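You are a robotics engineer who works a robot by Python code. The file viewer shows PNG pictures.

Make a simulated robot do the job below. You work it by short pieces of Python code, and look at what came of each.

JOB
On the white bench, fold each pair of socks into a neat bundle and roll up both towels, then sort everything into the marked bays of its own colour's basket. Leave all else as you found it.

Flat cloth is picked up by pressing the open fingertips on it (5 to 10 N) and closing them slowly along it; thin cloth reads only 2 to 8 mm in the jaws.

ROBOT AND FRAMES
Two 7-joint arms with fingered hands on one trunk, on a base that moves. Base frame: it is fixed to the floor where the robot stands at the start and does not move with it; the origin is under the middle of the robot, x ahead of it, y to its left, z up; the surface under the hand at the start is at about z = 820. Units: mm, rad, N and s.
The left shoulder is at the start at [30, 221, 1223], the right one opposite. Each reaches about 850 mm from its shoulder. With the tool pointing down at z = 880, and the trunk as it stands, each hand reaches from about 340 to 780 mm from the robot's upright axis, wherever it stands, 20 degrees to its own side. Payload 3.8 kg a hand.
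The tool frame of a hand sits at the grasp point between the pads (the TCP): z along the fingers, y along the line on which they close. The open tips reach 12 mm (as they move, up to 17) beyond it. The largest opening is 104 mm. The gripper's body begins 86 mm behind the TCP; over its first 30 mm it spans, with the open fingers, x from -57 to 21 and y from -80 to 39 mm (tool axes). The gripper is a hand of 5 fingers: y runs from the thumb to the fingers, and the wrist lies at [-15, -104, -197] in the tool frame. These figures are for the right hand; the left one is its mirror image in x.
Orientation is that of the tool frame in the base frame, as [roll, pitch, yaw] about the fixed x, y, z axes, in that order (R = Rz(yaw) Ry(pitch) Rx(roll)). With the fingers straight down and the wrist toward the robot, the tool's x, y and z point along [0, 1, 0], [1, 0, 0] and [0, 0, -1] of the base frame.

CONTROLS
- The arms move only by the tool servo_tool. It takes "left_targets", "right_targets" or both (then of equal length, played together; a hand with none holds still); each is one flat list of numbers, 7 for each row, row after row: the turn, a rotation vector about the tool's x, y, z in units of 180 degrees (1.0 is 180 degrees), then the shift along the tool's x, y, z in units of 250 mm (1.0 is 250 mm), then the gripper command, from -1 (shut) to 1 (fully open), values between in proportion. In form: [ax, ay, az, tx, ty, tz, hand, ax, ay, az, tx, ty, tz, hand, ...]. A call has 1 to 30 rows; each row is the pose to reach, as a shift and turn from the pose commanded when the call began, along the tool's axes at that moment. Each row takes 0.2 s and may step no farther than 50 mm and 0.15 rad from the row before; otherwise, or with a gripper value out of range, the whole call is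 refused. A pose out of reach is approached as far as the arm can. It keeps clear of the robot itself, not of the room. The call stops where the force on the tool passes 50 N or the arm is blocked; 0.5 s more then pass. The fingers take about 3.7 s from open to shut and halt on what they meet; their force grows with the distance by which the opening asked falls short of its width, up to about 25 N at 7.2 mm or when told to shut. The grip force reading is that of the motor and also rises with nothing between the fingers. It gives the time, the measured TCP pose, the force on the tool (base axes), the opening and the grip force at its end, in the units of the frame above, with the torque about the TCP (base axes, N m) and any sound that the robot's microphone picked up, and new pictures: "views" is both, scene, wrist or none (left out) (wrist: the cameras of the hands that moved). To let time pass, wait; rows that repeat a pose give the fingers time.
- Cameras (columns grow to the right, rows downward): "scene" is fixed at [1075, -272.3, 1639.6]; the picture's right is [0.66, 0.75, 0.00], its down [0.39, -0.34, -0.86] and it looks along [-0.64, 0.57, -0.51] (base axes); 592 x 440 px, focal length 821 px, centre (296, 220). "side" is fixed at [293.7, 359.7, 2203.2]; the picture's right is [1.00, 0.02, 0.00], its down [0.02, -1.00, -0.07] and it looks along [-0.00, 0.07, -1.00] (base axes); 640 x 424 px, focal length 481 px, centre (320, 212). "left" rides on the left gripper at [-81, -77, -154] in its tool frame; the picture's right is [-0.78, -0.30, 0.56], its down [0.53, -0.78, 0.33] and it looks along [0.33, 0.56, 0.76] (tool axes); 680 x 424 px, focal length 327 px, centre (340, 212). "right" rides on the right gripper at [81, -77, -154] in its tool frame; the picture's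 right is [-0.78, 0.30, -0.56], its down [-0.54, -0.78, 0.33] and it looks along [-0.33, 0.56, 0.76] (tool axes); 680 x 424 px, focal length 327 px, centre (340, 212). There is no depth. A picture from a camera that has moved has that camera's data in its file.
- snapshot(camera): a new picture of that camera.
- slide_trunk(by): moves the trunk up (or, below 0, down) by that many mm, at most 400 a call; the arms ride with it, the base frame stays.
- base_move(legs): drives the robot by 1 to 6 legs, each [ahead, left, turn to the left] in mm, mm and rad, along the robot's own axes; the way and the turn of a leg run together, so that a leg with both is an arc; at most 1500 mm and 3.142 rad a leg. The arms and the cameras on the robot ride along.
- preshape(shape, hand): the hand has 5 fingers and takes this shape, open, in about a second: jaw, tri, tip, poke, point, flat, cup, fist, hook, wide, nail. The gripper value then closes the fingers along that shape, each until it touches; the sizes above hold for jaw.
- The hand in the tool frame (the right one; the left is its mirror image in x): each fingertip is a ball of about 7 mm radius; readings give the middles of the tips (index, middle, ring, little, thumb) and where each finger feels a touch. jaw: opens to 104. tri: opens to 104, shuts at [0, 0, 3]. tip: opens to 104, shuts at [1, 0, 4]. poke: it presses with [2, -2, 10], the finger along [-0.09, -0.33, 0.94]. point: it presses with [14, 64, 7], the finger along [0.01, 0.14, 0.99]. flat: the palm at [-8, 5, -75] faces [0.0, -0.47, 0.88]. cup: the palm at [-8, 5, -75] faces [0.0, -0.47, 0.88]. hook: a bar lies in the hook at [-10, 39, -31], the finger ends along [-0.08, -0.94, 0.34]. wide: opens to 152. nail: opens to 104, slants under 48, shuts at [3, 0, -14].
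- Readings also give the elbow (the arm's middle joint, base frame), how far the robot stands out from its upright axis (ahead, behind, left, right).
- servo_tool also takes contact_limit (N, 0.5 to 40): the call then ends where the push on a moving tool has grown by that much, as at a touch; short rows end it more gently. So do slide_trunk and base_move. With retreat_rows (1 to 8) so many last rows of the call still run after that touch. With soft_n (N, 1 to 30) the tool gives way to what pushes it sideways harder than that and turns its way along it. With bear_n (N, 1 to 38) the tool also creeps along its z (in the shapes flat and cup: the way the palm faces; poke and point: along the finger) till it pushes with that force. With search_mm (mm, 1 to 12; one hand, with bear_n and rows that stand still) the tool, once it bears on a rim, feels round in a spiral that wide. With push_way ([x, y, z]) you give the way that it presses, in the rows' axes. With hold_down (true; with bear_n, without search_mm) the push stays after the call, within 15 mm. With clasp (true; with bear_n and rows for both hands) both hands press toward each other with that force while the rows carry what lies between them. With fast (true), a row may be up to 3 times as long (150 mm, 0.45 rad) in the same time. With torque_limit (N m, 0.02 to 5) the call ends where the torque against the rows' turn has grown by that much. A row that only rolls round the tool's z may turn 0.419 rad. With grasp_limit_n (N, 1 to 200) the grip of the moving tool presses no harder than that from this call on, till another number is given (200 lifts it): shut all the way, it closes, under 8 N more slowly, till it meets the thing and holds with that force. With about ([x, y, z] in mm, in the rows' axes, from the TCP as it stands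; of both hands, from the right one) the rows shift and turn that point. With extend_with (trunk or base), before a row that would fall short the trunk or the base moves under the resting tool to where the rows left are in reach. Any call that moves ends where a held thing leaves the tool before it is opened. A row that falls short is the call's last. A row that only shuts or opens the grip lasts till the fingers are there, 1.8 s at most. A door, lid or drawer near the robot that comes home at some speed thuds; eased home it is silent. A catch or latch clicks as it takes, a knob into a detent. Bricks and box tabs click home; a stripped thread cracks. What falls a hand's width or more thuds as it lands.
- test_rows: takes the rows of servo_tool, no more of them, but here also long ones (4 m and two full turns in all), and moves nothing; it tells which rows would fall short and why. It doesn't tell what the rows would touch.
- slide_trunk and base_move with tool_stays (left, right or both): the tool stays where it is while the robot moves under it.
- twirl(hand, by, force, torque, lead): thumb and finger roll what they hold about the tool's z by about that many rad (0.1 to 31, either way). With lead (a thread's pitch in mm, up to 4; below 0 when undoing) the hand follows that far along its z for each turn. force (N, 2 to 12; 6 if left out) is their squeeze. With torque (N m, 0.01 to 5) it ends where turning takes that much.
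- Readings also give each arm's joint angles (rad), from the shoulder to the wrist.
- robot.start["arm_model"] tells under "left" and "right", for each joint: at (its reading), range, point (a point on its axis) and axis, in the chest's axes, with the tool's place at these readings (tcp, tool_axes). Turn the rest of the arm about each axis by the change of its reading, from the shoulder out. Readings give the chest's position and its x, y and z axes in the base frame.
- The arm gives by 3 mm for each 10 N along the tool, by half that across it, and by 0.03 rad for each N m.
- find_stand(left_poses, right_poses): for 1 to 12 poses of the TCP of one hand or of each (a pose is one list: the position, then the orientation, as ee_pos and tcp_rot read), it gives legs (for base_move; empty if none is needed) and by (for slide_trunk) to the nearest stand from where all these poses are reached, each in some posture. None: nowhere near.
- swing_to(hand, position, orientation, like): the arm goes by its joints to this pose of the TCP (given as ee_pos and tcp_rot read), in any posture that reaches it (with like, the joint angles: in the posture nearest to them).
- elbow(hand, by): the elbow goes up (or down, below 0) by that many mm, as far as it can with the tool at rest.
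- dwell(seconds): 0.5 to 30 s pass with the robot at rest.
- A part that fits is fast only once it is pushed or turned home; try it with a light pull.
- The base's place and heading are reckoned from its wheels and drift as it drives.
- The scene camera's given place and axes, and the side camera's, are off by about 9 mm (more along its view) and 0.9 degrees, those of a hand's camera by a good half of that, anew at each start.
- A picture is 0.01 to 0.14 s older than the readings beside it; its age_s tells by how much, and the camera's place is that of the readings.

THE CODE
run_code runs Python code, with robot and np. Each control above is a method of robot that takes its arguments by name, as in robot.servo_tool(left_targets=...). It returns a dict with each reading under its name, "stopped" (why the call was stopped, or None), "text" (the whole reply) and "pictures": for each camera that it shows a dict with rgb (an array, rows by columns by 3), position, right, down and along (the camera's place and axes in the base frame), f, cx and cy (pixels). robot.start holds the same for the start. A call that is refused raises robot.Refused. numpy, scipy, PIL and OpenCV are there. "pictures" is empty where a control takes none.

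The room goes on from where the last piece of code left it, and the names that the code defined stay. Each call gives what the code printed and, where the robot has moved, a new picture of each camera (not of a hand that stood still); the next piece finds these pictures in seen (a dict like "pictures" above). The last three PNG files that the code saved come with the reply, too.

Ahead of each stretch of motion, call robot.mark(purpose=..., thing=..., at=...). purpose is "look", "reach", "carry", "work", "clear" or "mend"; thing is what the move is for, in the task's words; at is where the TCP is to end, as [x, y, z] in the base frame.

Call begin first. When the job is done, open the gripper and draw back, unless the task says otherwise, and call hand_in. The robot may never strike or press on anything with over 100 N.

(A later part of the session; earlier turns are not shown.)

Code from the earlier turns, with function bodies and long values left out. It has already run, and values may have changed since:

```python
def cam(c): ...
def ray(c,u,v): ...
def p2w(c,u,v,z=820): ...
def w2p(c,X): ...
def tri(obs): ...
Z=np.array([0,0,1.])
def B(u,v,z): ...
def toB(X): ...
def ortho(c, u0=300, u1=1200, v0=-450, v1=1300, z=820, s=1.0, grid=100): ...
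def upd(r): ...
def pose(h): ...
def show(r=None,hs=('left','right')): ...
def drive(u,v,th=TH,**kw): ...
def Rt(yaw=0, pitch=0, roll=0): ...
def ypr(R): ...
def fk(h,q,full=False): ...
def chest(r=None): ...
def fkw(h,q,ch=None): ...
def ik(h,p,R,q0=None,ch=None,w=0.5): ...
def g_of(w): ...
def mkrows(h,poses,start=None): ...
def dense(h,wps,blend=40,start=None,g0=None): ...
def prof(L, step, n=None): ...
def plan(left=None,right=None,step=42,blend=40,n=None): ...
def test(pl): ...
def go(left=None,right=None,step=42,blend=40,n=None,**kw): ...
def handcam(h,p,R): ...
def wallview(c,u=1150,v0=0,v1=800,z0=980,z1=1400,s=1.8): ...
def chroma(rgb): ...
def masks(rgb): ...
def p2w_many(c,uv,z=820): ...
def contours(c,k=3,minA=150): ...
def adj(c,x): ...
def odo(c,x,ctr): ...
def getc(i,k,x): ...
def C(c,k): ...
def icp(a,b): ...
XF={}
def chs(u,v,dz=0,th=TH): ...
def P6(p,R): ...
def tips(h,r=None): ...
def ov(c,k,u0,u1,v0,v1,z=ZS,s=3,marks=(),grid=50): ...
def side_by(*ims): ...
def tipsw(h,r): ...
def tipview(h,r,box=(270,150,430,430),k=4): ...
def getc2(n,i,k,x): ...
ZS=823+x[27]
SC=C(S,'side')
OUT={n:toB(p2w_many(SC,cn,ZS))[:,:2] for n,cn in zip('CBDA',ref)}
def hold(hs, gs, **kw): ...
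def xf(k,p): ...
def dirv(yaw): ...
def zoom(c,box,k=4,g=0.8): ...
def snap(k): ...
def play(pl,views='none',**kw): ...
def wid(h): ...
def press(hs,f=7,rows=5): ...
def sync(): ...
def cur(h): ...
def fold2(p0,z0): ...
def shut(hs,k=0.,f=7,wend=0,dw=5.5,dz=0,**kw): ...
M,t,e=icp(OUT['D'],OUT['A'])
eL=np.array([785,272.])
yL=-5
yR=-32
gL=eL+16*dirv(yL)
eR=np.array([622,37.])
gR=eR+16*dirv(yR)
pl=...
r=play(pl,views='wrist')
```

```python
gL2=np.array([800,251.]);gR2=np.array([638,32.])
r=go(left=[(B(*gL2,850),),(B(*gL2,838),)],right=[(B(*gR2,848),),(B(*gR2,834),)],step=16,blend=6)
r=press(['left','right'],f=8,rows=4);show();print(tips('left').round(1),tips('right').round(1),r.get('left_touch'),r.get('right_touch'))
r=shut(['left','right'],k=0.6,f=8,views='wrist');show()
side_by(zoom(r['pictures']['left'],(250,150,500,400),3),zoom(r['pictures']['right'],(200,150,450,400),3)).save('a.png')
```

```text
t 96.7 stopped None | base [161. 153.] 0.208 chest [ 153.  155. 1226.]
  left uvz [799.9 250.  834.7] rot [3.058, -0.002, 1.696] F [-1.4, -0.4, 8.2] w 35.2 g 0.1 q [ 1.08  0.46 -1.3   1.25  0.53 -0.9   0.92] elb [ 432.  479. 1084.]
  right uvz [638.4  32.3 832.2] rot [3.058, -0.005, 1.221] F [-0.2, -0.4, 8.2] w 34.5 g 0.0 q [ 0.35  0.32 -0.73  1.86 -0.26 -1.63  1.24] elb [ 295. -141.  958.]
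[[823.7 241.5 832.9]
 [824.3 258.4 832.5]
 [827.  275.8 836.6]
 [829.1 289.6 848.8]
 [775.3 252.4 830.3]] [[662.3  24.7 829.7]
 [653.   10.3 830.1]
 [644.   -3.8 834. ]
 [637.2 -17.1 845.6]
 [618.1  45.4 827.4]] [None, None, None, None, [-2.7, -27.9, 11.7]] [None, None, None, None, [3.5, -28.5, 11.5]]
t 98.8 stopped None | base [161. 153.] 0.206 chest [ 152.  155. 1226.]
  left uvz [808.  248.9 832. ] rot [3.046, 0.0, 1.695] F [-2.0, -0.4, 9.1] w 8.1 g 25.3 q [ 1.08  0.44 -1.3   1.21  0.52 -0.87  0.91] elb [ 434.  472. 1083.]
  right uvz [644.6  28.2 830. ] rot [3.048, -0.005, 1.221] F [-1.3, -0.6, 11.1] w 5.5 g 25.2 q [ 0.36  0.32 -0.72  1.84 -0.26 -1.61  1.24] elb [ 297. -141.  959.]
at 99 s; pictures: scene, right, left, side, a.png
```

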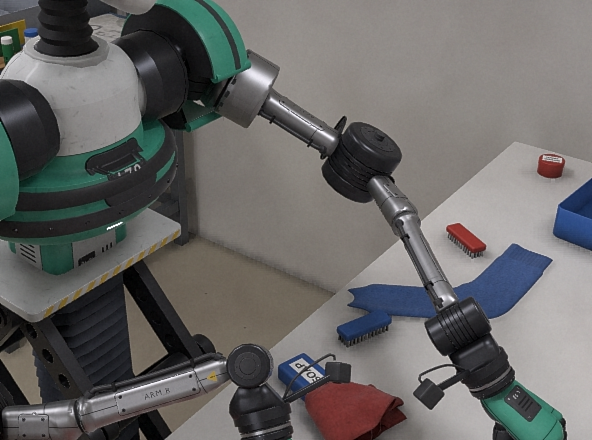

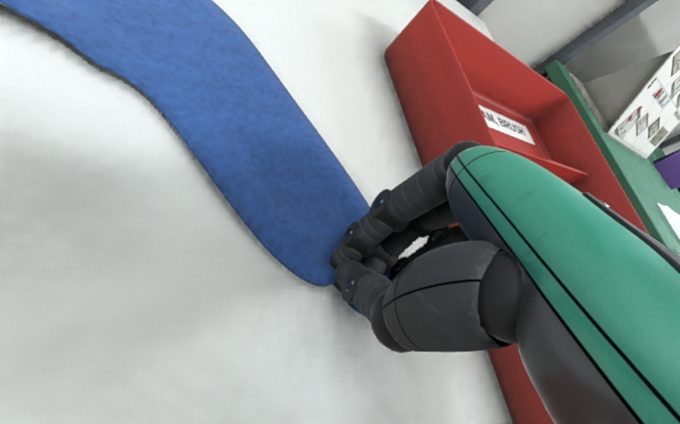

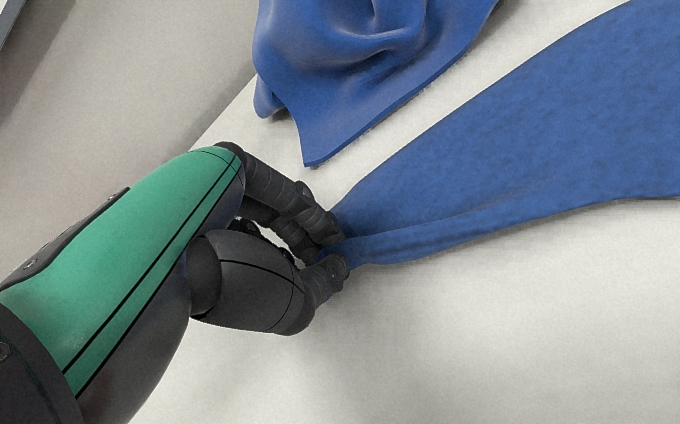

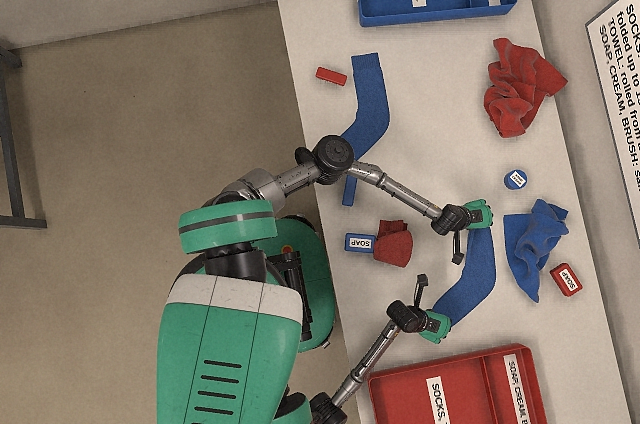

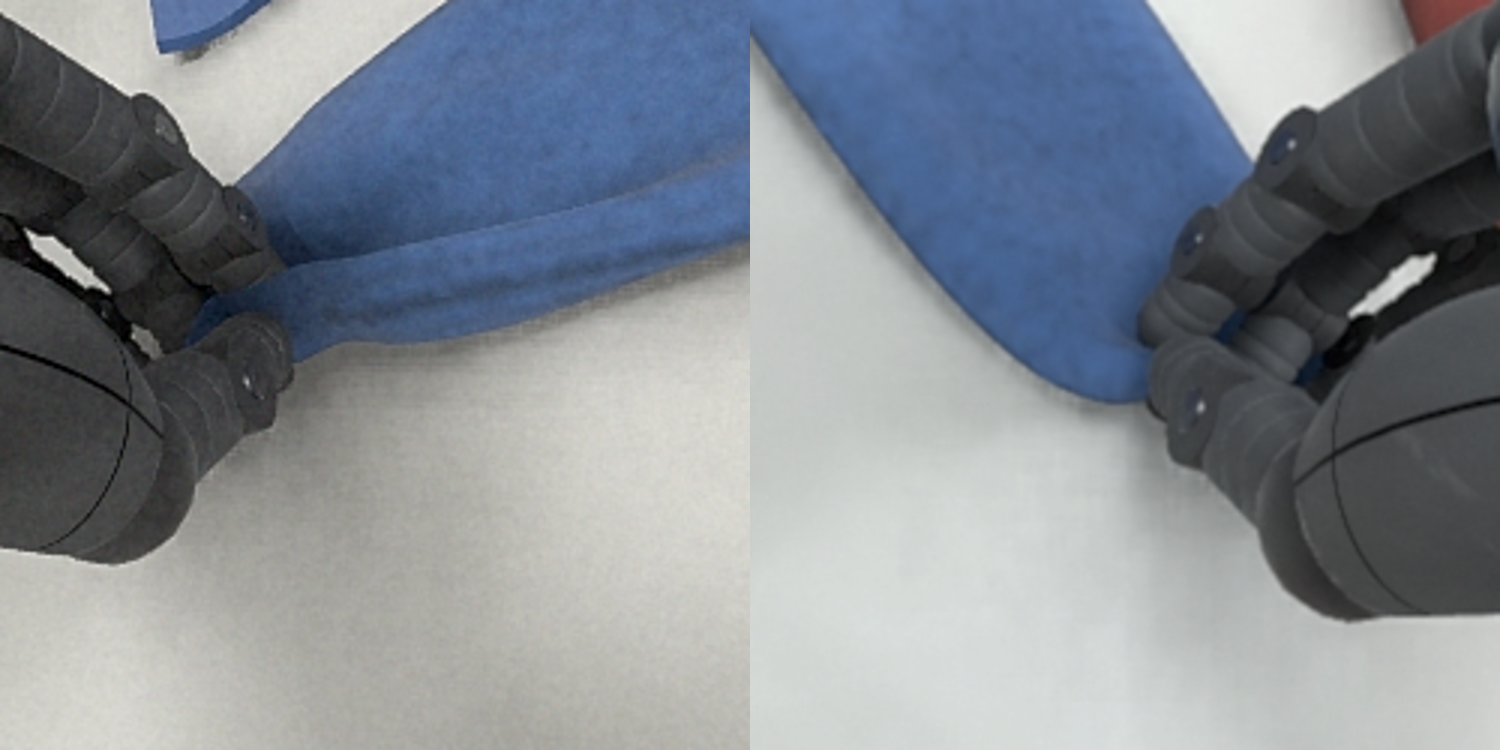

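```python
robot.mark(purpose='mend',thing='blue sock, toe',at=B(655,15,832).tolist())
r=go(right=[(B(645,28,842),None,g_of(8)),(B(652,22,856),Rt(yR,2.5),g_of(44))],n=8,views='wrist');show()
ov(r['pictures']['right'],'right',570,750,-70,120,z=824,s=4,marks=list(tips('right'))).save('a.png')
```

```text
t 101.5 stopped None | base [161. 153.] 0.208 chest [ 154.  154. 1226.]
  left uvz [809.2 248.4 832.1] rot [3.044, -0.002, 1.693] F [0.3, -1.6, 8.9] w 5.1 g 24.6 q [ 1.08  0.44 -1.3   1.21  0.52 -0.87  0.91] elb [ 434.  472. 1084.]
  right uvz [653.   20.9 852. ] rot [3.094, -0.002, 1.22] F [0.4, -0.1, 0.0] w 41.6 g 0.0 q [ 0.4   0.32 -0.67  1.85 -0.19 -1.67  1.17] elb [ 309. -140.  964.]
at 101 s; pictures: scene, right, side, a.png
```

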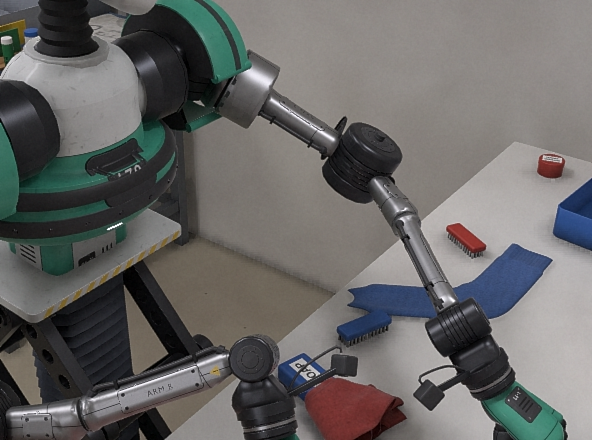

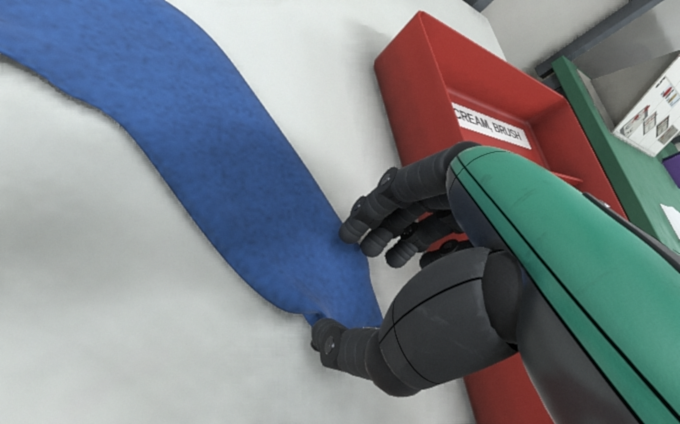

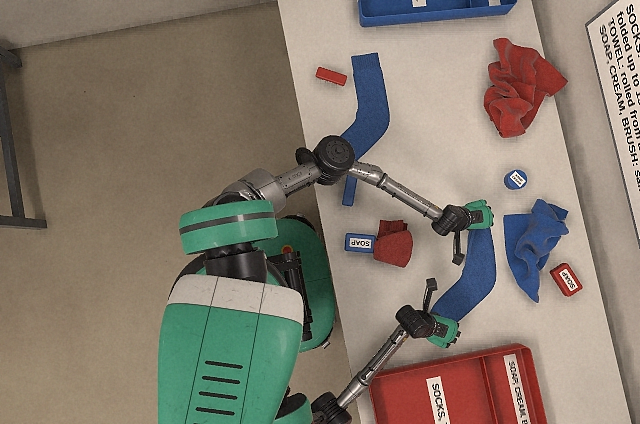

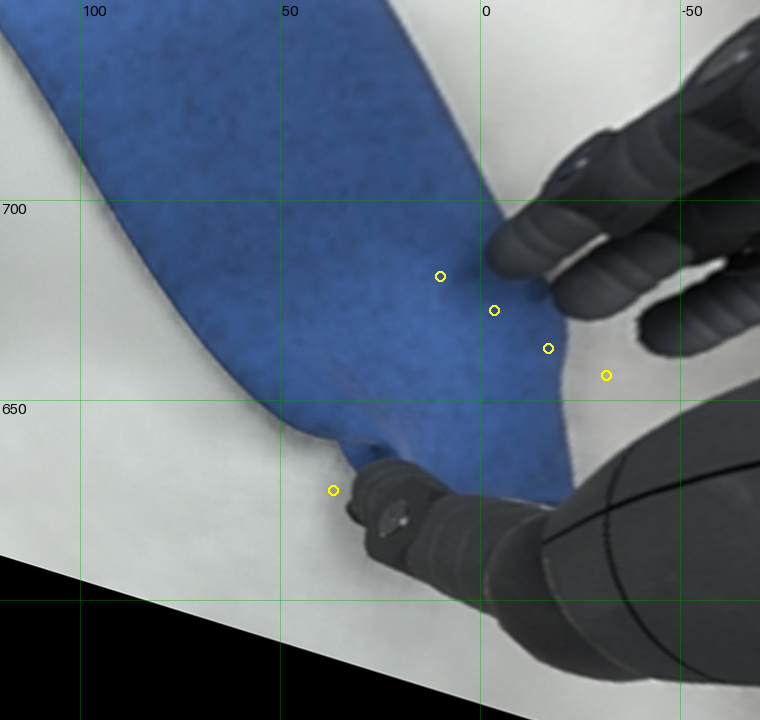

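```python
gR2=np.array([674,27.])
r=go(right=[(B(*gR2,848),Rt(-26,2.5),g_of(42)),(B(*gR2,835),)],step=16,blend=6)
r=press(['right'],f=9,rows=4);show(hs=['right']);print(tips('right').round(1),r.get('right_touch'))
r=shut(['right'],k=0.3,f=9,views='wrist');show()
zoom(r['pictures']['right'],(200,150,450,400),3).save('a.png')
```

```text
t 104.1 stopped None | base [161. 153.] 0.208 chest [ 153.  155. 1226.]
  right uvz [673.8  28.1 831.6] rot [3.098, -0.005, 1.321] F [-0.2, -0.5, 9.6] w 42.6 g 0.1 q [ 0.42  0.32 -0.67  1.76 -0.15 -1.53  1.11] elb [ 315. -140.  966.]
[[702.6  20.  829.7]
 [693.4   5.9 828.5]
 [687.4  -8.8 833.5]
 [682.1 -24.  843.7]
 [648.1  40.1 827.2]] None
t 108.3 stopped None | base [161. 153.] 0.208 chest [ 153.  155. 1226.]
  left uvz [808.7 249.  832.2] rot [3.044, -0.002, 1.695] F [0.7, -1.4, 8.5] w 4.8 g 24.8 q [ 1.08  0.43 -1.3   1.21  0.52 -0.87  0.91] elb [ 434.  472. 1083.]
  right uvz [678.9  26.  829.6] rot [3.091, -0.005, 1.321] F [-0.7, 1.4, 9.6] w 8.1 g 24.8 q [ 0.43  0.31 -0.67  1.74 -0.15 -1.51  1.11] elb [ 316. -140.  967.]
at 109 s; pictures: scene, right, side, a.png
```

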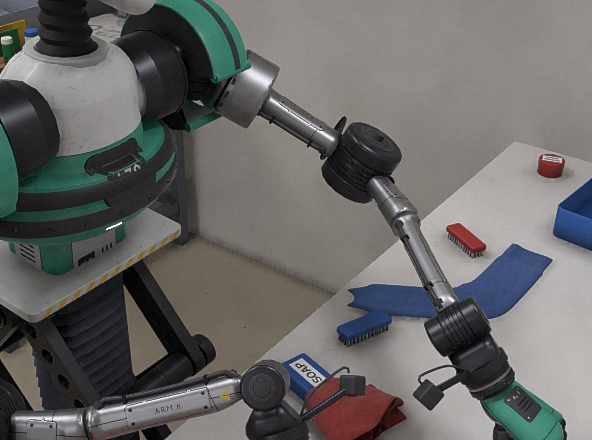

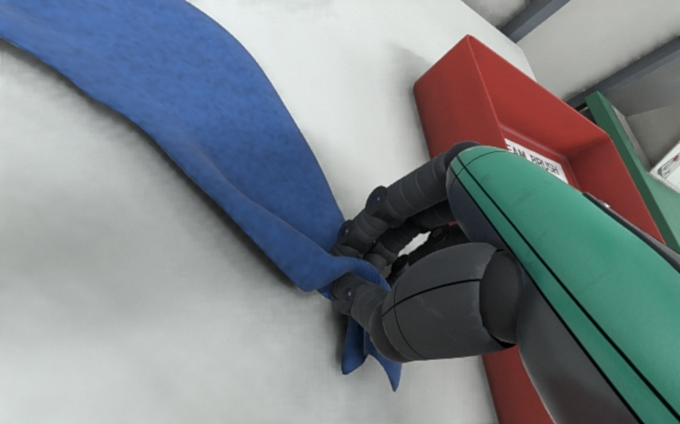

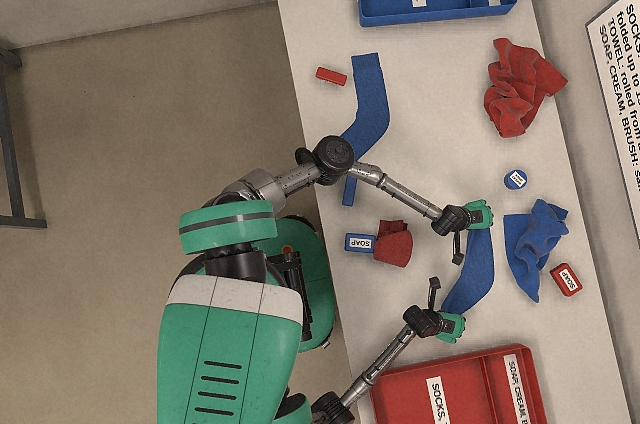

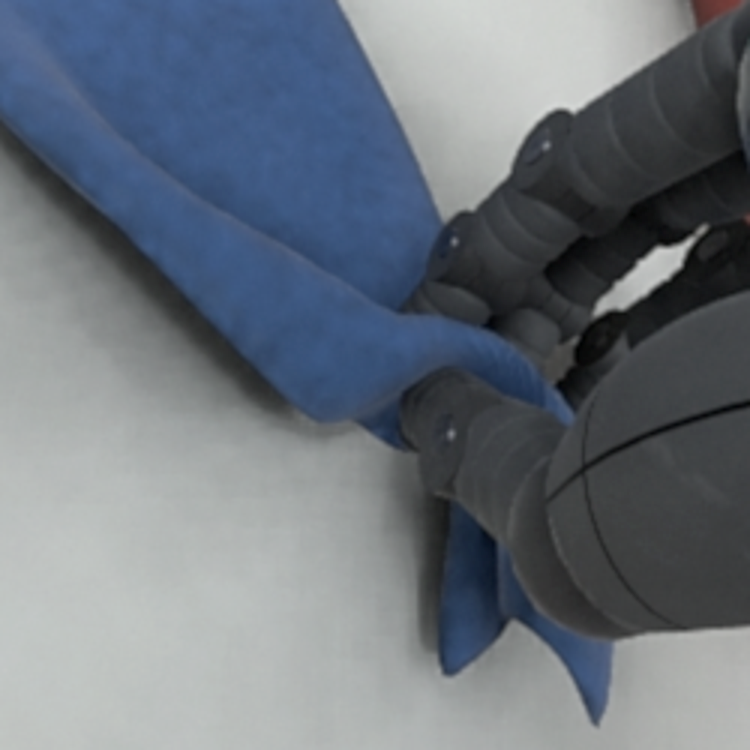

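```python
dl=xf('DA',(808,268));dr=xf('DA',(679,23));print(dl,dr)
robot.mark(purpose='carry',thing='blue sock',at=B(*dl,840).tolist())
r=go(left=[(B(812,245,890),),(B(770,238,965),),(B(700,215,990),Rt(-2,4))],right=[(B(686,26,888),),(B(646,20,963),),(B(592,-12,988),Rt(-20,3))],step=34,views='both');show()
```

```text
[589.61863054 779.96515871] [477.70895549 526.70200578]
t 111.5 stopped None | base [161. 153.] 0.208 chest [ 155.  155. 1226.]
  left uvz [699.7 216.7 984.3] rot [3.072, 0.005, 1.745] F [0.0, 0.0, -0.2] w 4.8 g 24.6 q [ 1.18  0.62 -1.2   1.88  0.6  -1.43  1.11] elb [ 427.  522. 1121.]
  right uvz [592.6 -13.6 982.3] rot [3.093, 0.0, 1.435] F [0.2, 0.3, -0.3] w 3.9 g 25.1 q [ 0.39  0.47 -0.48  2.33  0.05 -1.93  0.89] elb [ 304. -187.  979.]
at 112 s; pictures: scene, right, left, side
```

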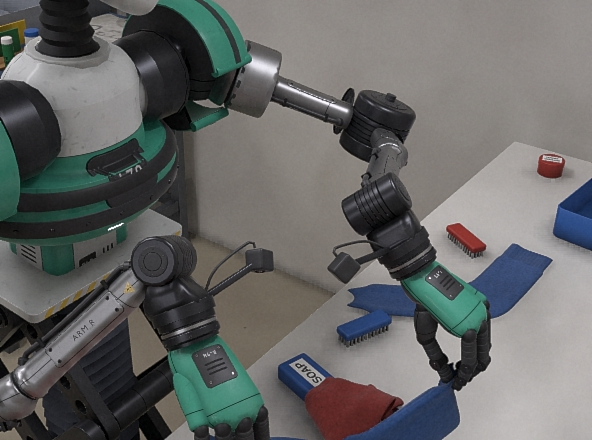

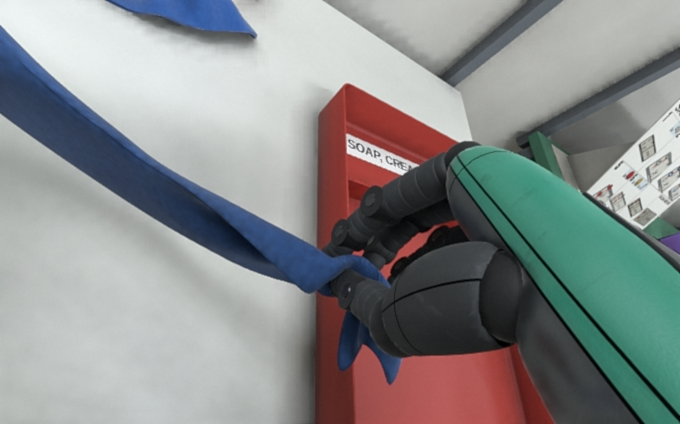

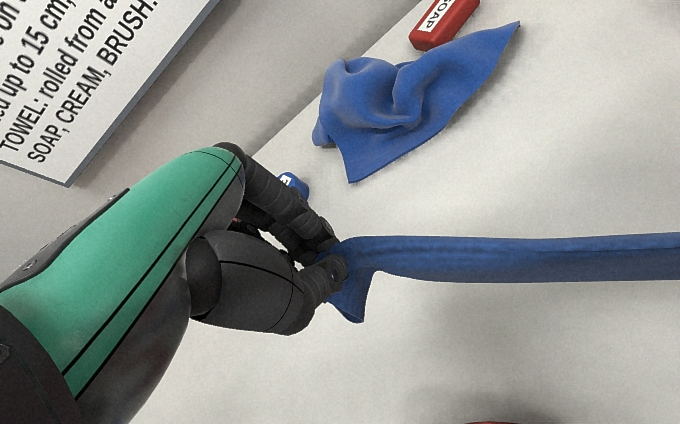

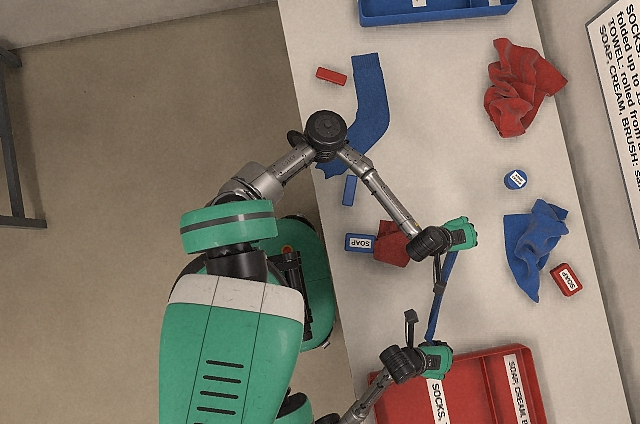

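```python
r=go(left=[(B(716,130,1012),Rt(-1,3))],right=[(B(607,-104,1012),Rt(-16,3))],step=36)
r=drive(125,770);sync();show()
```

```text
t 119.4 stopped None | base [127. 763.] 0.209 chest [ 117.  763. 1226.]
  left uvz [ 678.5  738.4 1011.7] rot [3.086, -0.004, 1.759] F [0.3, -0.3, -0.3] w 4.8 g 25.1 q [ 1.29  0.32 -1.23  1.64  0.6  -1.53  1.14] elb [ 429. 1050. 1136.]
  right uvz [ 569.1  504.6 1012. ] rot [3.088, 0.0, 1.501] F [0.6, 0.1, 0.0] w 3.9 g 24.6 q [ 0.31  0.62 -0.13  2.34  0.33 -1.82  0.69] elb [243. 377. 998.]
at 120 s; pictures: scene, right, left, side
```

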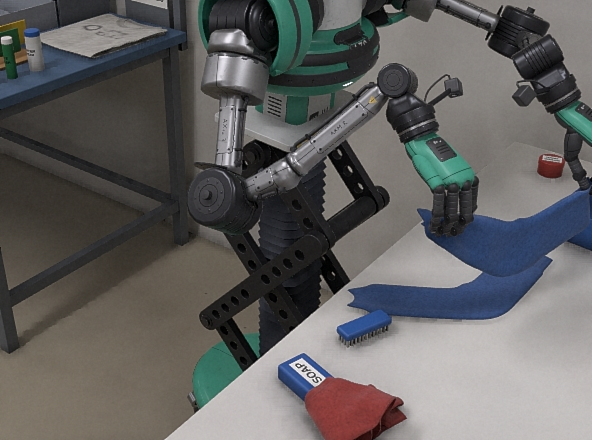

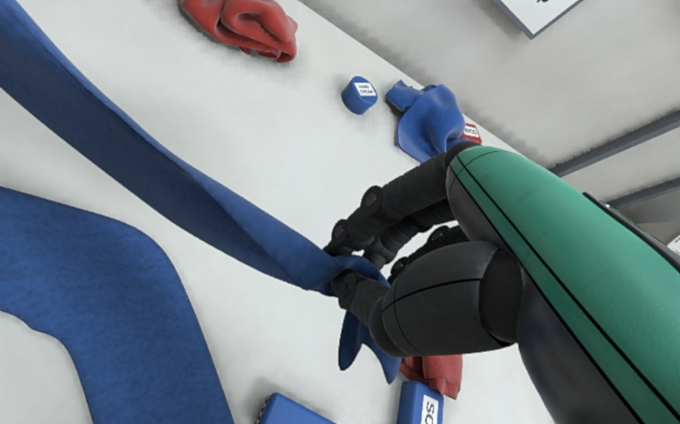

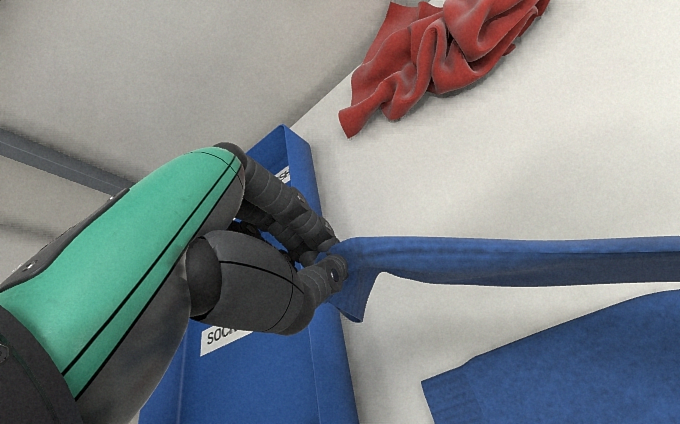

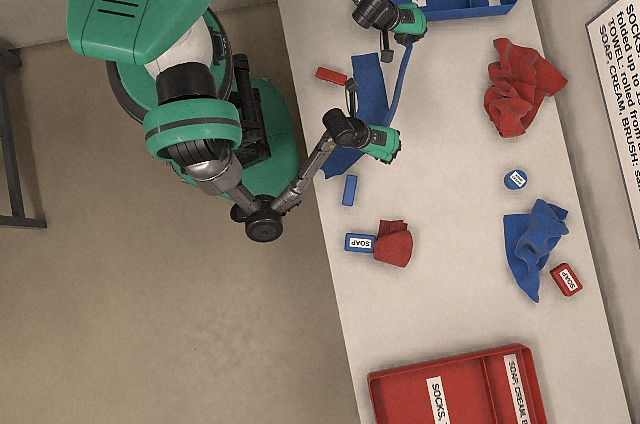

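```python
side_by(ov(seen['left'],'left',520,700,560,850,z=825,marks=list(OUT['A'][::15])),ov(seen['right'],'right',420,680,440,720,z=825,marks=list(OUT['A'][::15]))).save('a.png')
c=C(seen['scene'],'scene')
# heel tip lies near the vertical plane through both pinches
a_,b_=pose('left')[0],pose('right')[0];nrm=np.cross(a_-b_,Z);nrm/=np.linalg.norm(nrm)
for uv in[(503,277),(419,210),(424,235),(590,190)]:
    p,d=ray(c,*uv);print(uv,toB(p+d*((b_-p)@nrm)/(d@nrm)).round())
side_by(zoom(seen['scene'],(390,150,592,330),4),ov(seen['side'],'side',450,680,100,380,z=ZS+15,s=3)).save('b.png')
```

```text
(503, 277) [621. 616. 886.]
(419, 210) [ 542.  446. 1061.]
(424, 235) [ 548.  459. 1016.]
(590, 190) [ 690.  762. 1006.]
at 120 s; pictures: a.png, b.png
```

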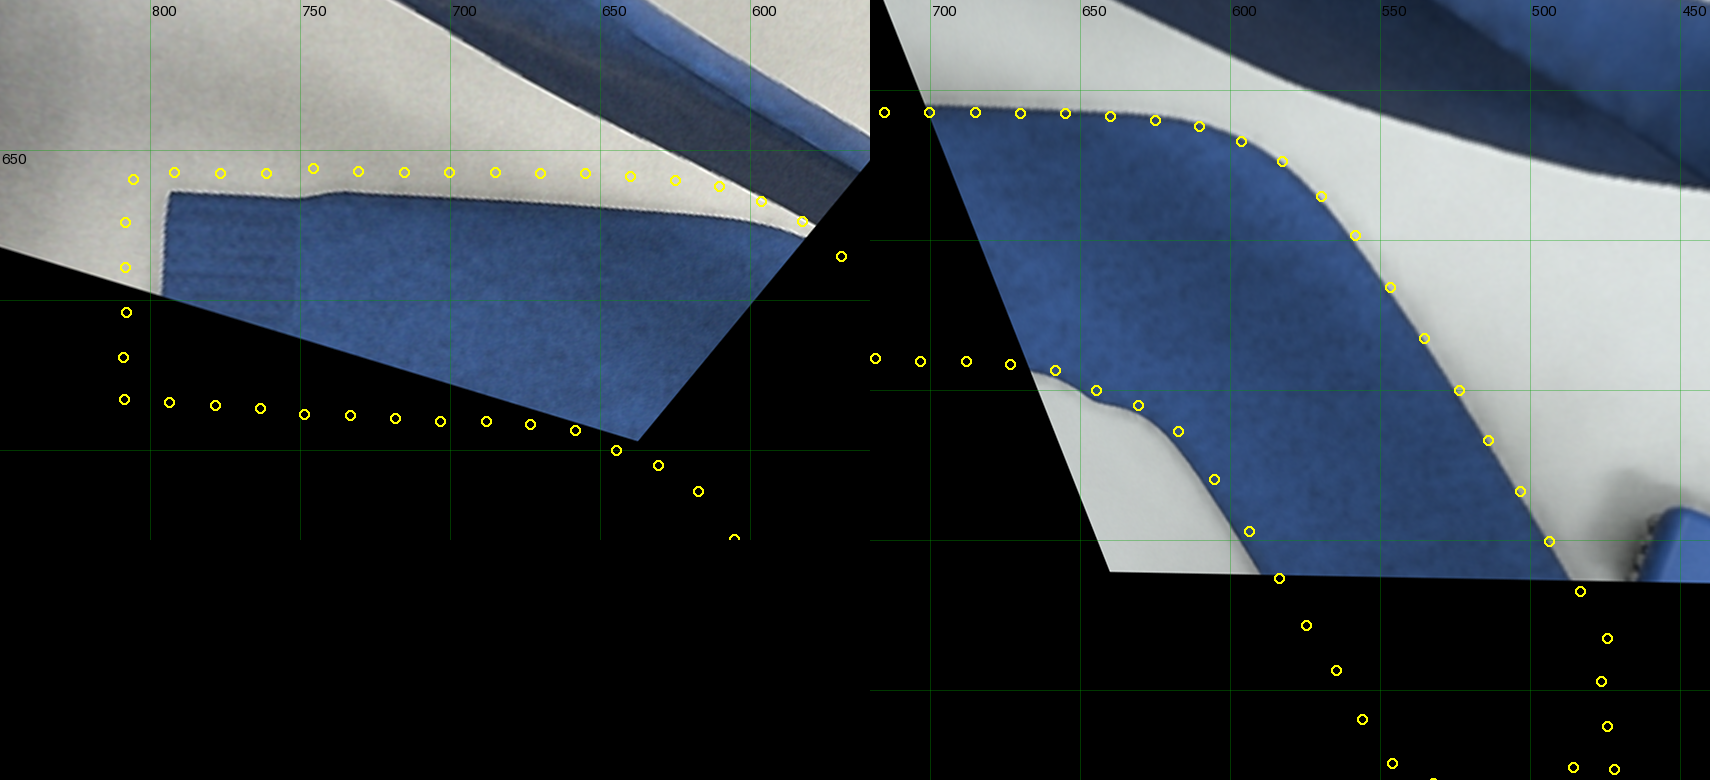

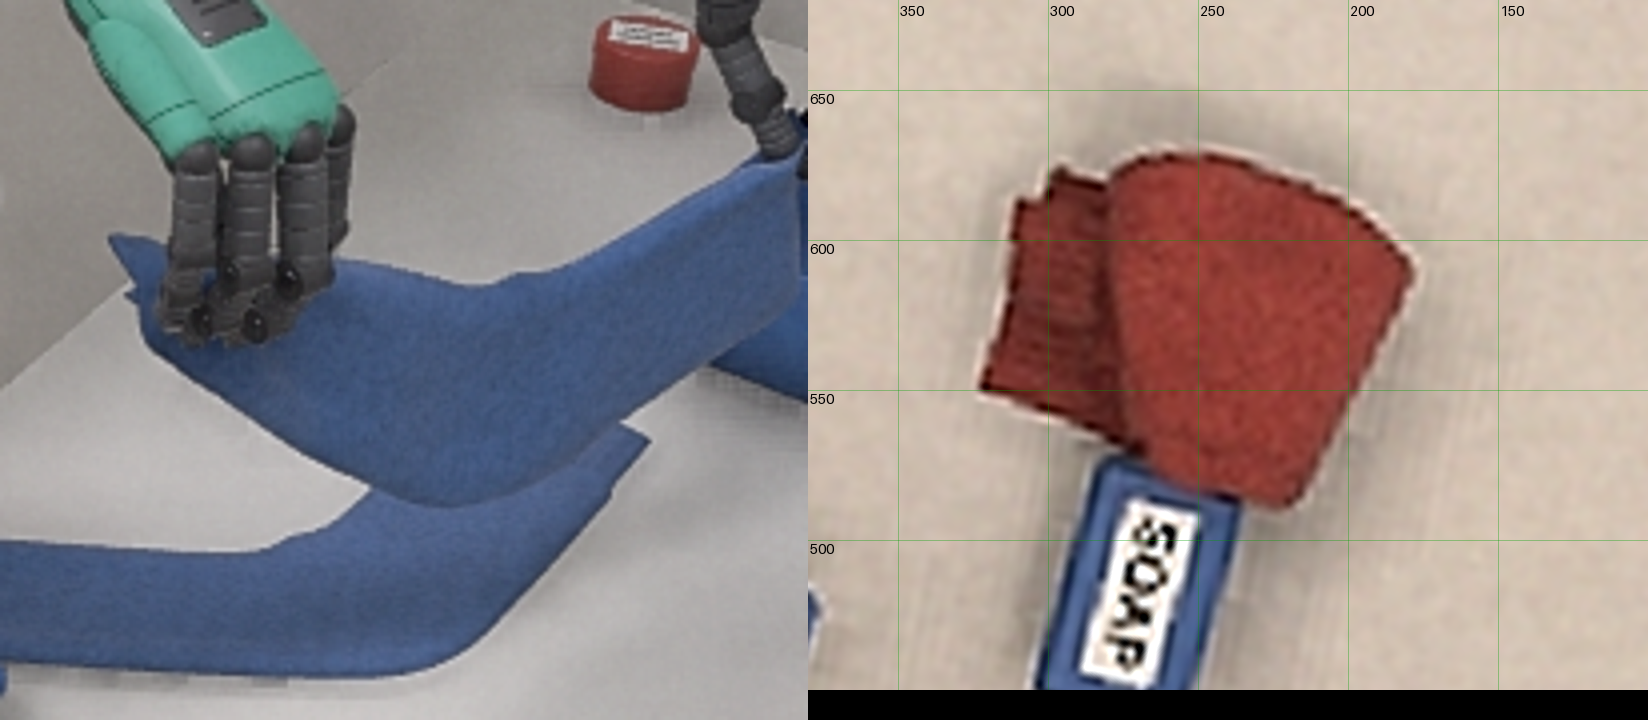

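```python
nn=np.array([.915,-.405]);dl2=np.array([584,768.]);dr2=np.array([479,530.])
arc=[(108,975),(104,940),(84,912),(52,885),(20,862),(0,847)]
pl=plan(left=[(B(*(dl2+o*nn),z),Rt(-1,4)) for o,z in arc],right=[(B(*(dr2+o*nn),z-2),Rt(-18-2*i,3)) for i,(o,z) in enumerate(arc)],step=20,blend=12)
test(pl)
r=play(pl,views='both');show()
side_by(ov(snap('side'),'side',380,700,440,860,z=ZS,s=2,marks=list(OUT['A'][::25])),zoom(r['pictures']['scene'],(330,200,592,360),4)).save('a.png')
```

```text
TEST 12 rows: every row is in reach
left fingertips at the last pose, as now bent (base frame): [[423.0, 875.0, 844.0], [415.0, 886.0, 846.0], [409.0, 902.0, 848.0], [408.0, 916.0, 860.0], [411.0, 873.0, 848.0]]
right fingertips at the last pose, as now bent (base frame): [[369.0, 627.0, 842.0], [364.0, 605.0, 843.0], [354.0, 592.0, 846.0], [351.0, 577.0, 858.0], [355.0, 620.0, 845.0]]
t 122.8 stopped None | base [127. 763.] 0.209 chest [ 116.  764. 1226.]
  left uvz [583.4 768.9 846.6] rot [3.07, 0.003, 1.768] F [0.5, -0.1, -0.1] w 4.8 g 25.4 q [ 0.98  0.51 -1.46  1.89  0.26 -1.4   1.42] elb [ 373. 1101. 1062.]
  right uvz [478.5 530.2 845.6] rot [3.086, 0.0, 1.295] F [0.5, -0.1, 0.1] w 3.9 g 25.3 q [-0.28  0.56 -0.29  2.39 -0.21 -1.48  1.04] elb [ 97. 394. 978.]
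at 123 s; pictures: scene, right, left, side, a.png
```

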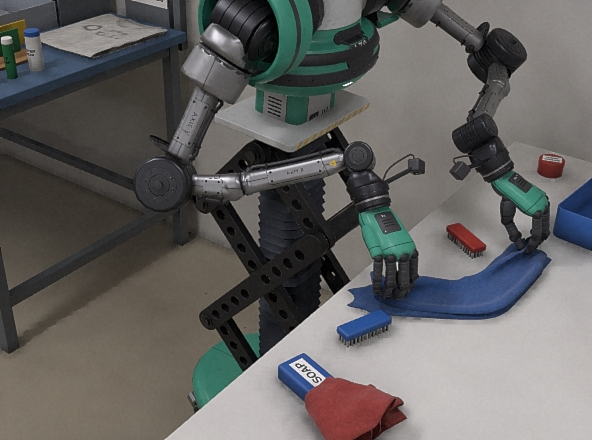

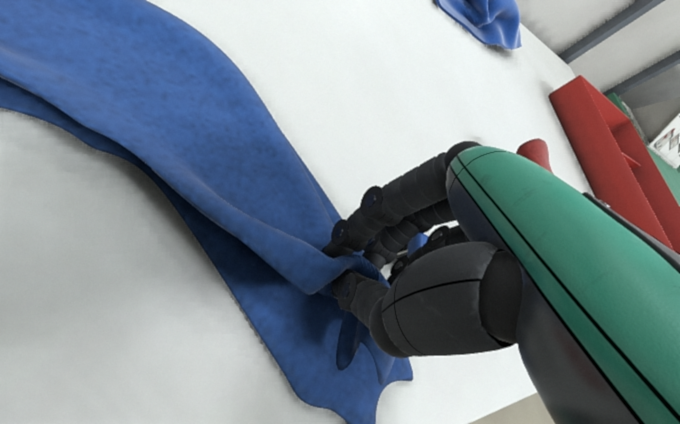

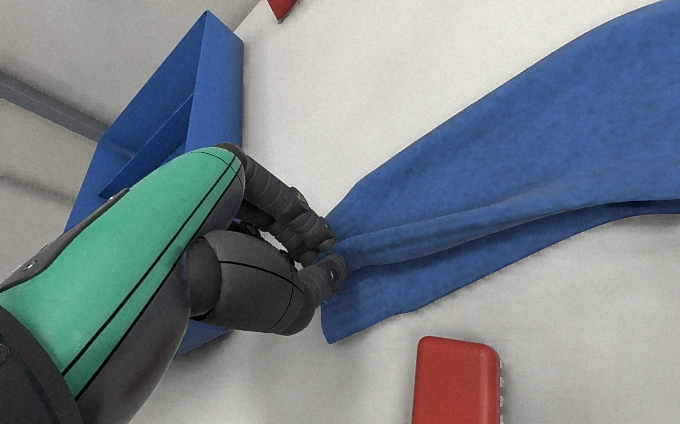

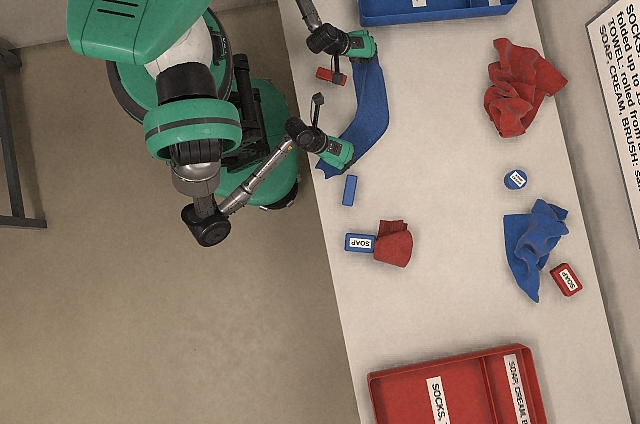

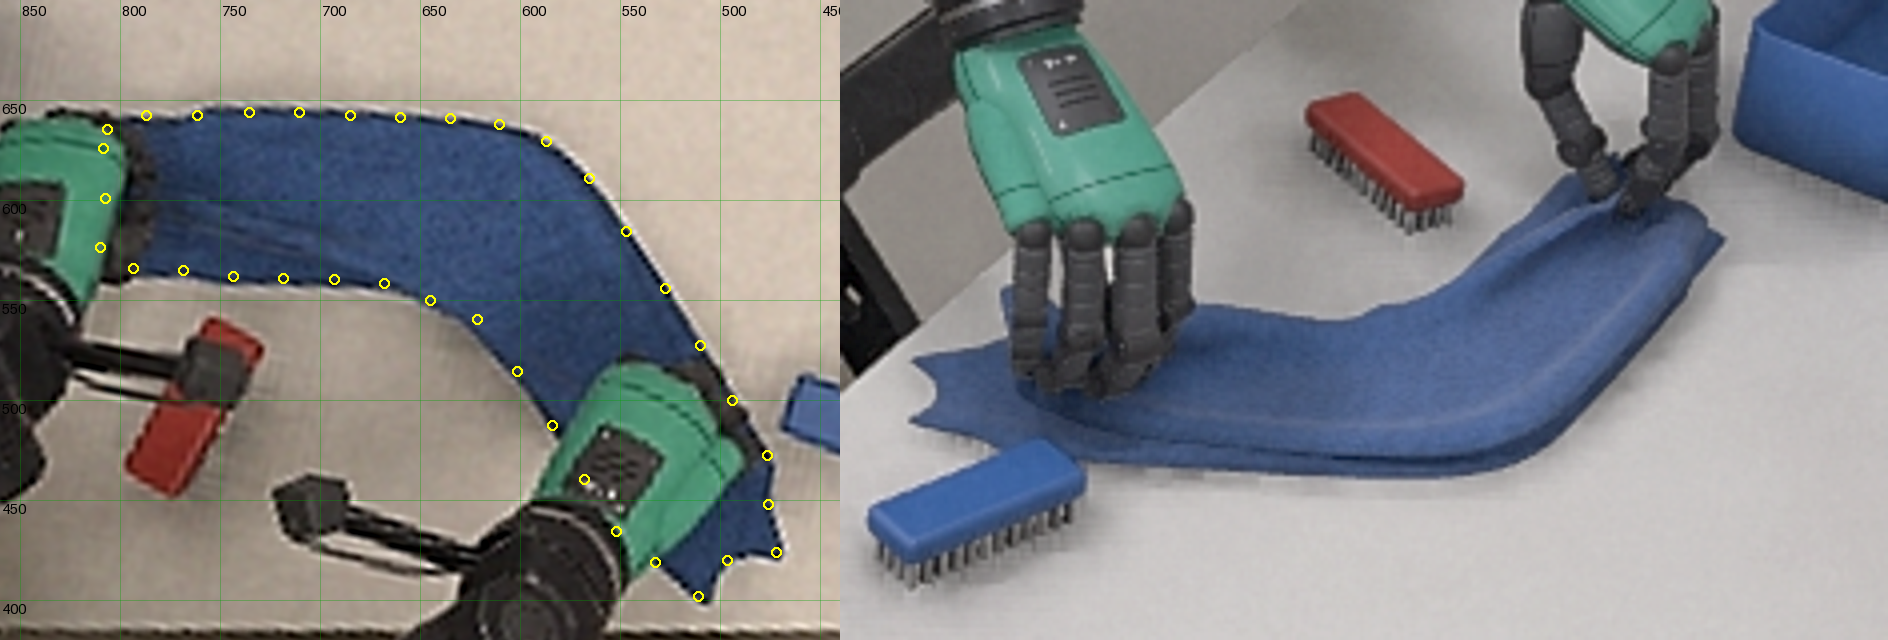

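```python
robot.mark(purpose='clear',thing='blue sock',at=B(560,790,960).tolist())
r=go(left=[(B(579,770,843),None,g_of(6)),(B(570,771,843),None,g_of(30))],right=[(B(474,531,843),None,g_of(6)),(B(465,535,843),None,g_of(30))],n=6,blend=2)
r=go(left=[(B(566,772,885),),(B(560,900,965),Rt(-5,3),g_of(34))],right=[(B(462,536,880),),(B(440,500,905),Rt(34,3),g_of(46))],views='both');show()
side_by(ov(snap('side'),'side',380,700,440,860,z=ZS,s=2,marks=list(OUT['A'][::25])),zoom(r['pictures']['scene'],(330,200,592,360),4)).save('a.png')
```

```text
TXT ['right hand out of reach, approached as far as the arm can: row 2 (row 2: joint 4 at its end (1 is at the shoulder); short by 4.0 mm and 0.017 rad)']
t 125.4 stopped None | base [127. 763.] 0.209 chest [ 117.  764. 1226.]
  left uvz [567.3 775.  871.9] rot [3.07, 0.0, 1.766] F [0.1, -0.1, -0.3] w 27.8 g 0.0 q [ 0.98  0.55 -1.43  2.    0.27 -1.48  1.41] elb [ 370. 1111. 1066.]
  right uvz [462.  533.9 876.2] rot [3.089, 0.007, 1.358] F [0.4, 0.0, -0.2] w 31.5 g 0.0 q [-0.32  0.6  -0.25  2.51 -0.16 -1.54  0.98] elb [ 90. 386. 985.]
at 125 s; pictures: scene, right, left, side, a.png
```

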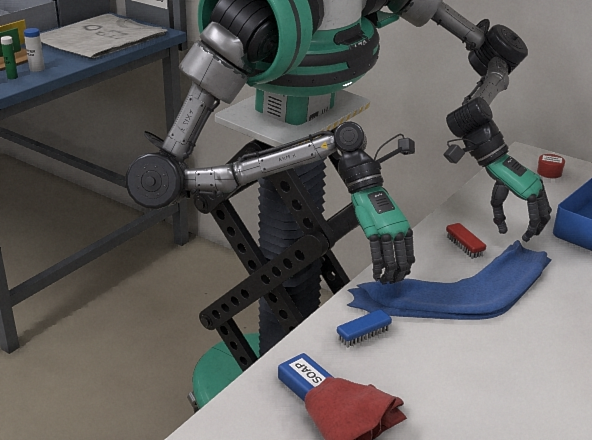

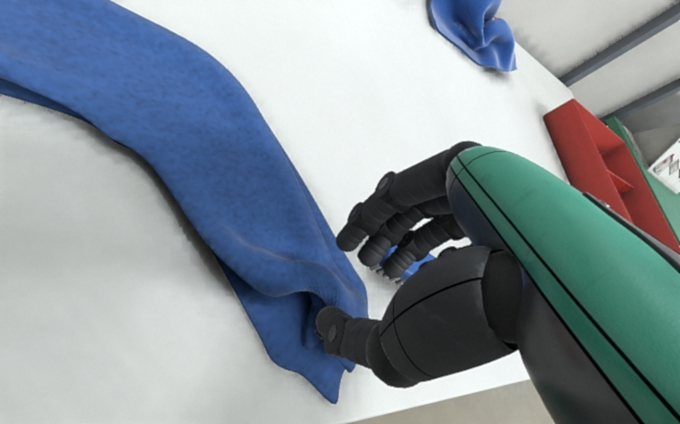

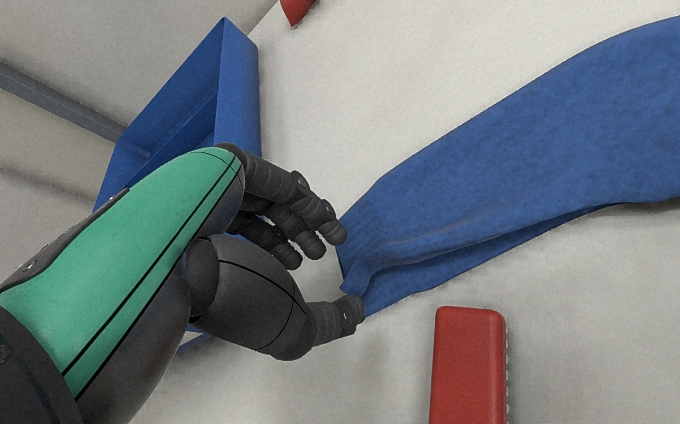

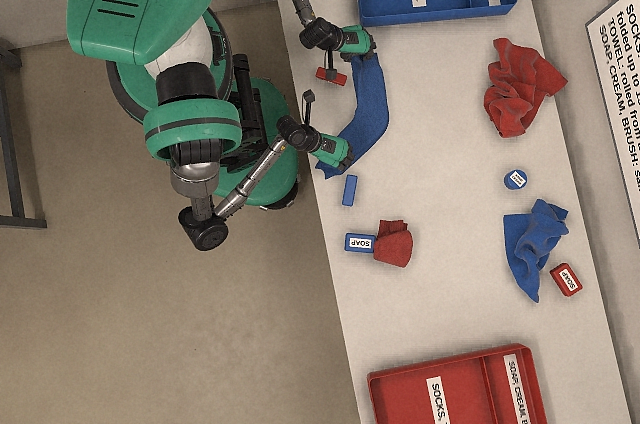

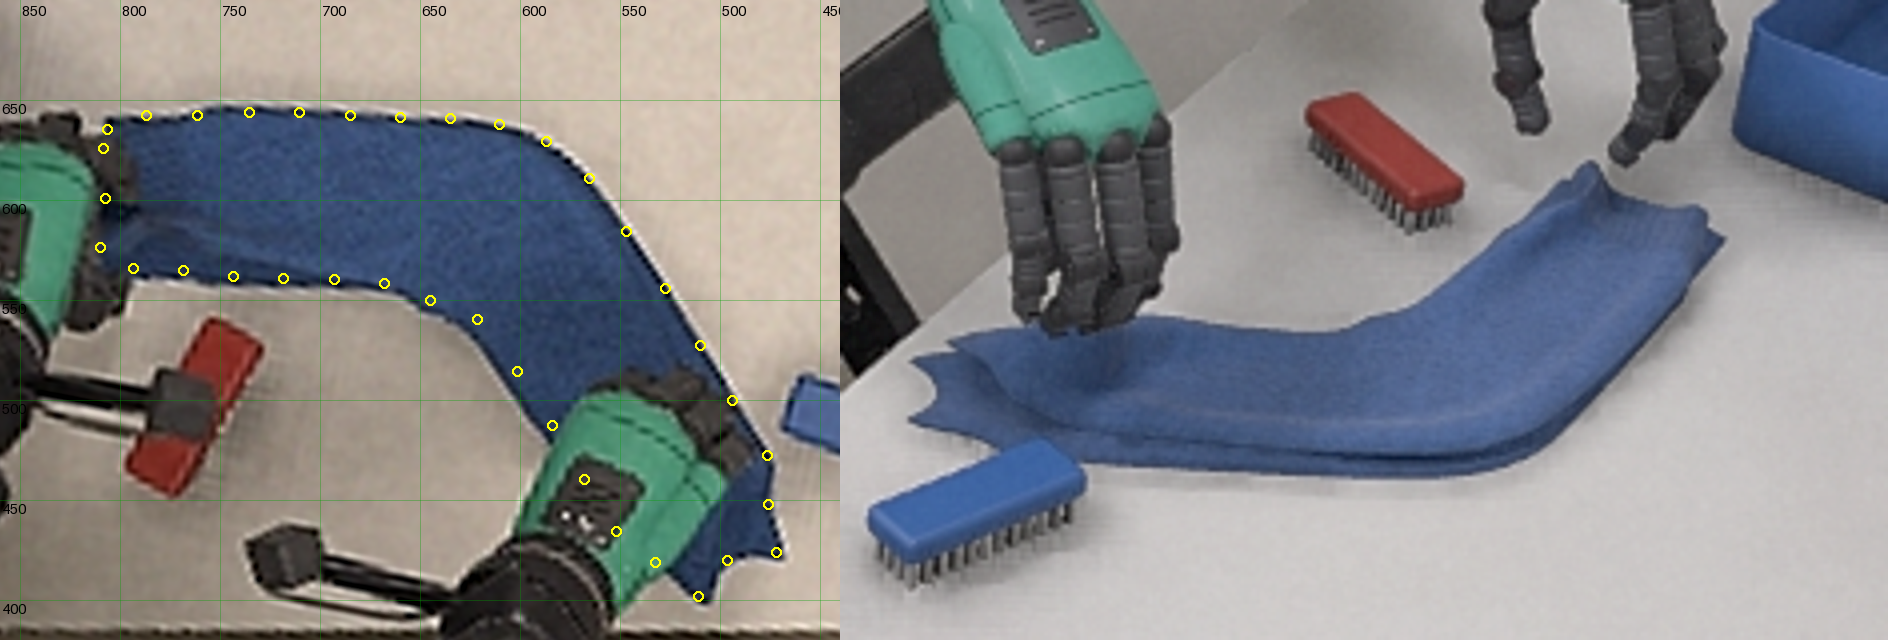

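```python
r=go(left=[(B(560,790,915),),(B(540,880,975),Rt(-5,3),g_of(34))])
robot.mark(purpose='reach',thing='blue socks, toes',at=B(445,520,832).tolist())
r=drive(115,885);sync();show()
pl=plan(right=[(B(470,590,895),Rt(10,3),g_of(40)),(B(436,512,880),Rt(34,4),g_of(48))])
test(pl)
```

```text
t 128.4 stopped None | base [118. 879.] 0.212 chest [ 104.  880. 1226.]
  left uvz [527.3 996.4 975.2] rot [3.087, 0.0, 1.691] F [-0.1, 0.0, 0.1] w 32.0 g 0.1 q [ 1.09  0.99 -1.23  2.38  0.62 -1.44  1.23] elb [ 305. 1334. 1137.]
  right uvz [448.6 651.2 875.7] rot [3.089, 0.004, 1.356] F [0.5, -0.1, 0.2] w 31.5 g 0.1 q [-0.31  0.6  -0.25  2.51 -0.16 -1.54  0.98] elb [ 78. 505. 985.]
TEST 10 rows: right hand would fall short: row 2 (row 2: joint 4 at its end (1 is at the shoulder); short by 13.0 mm and 0.122 rad; another posture of the arm reaches the last pose; with extend_with the robot looks for a place from which the rows are in reach)
right fingertips at the last pose, as now bent (base frame): [[331.0, 615.0, 879.0], [344.0, 603.0, 879.0], [355.0, 592.0, 883.0], [367.0, 581.0, 895.0], [304.0, 577.0, 876.0]]
at 128 s; pictures: scene, right, left, side
```

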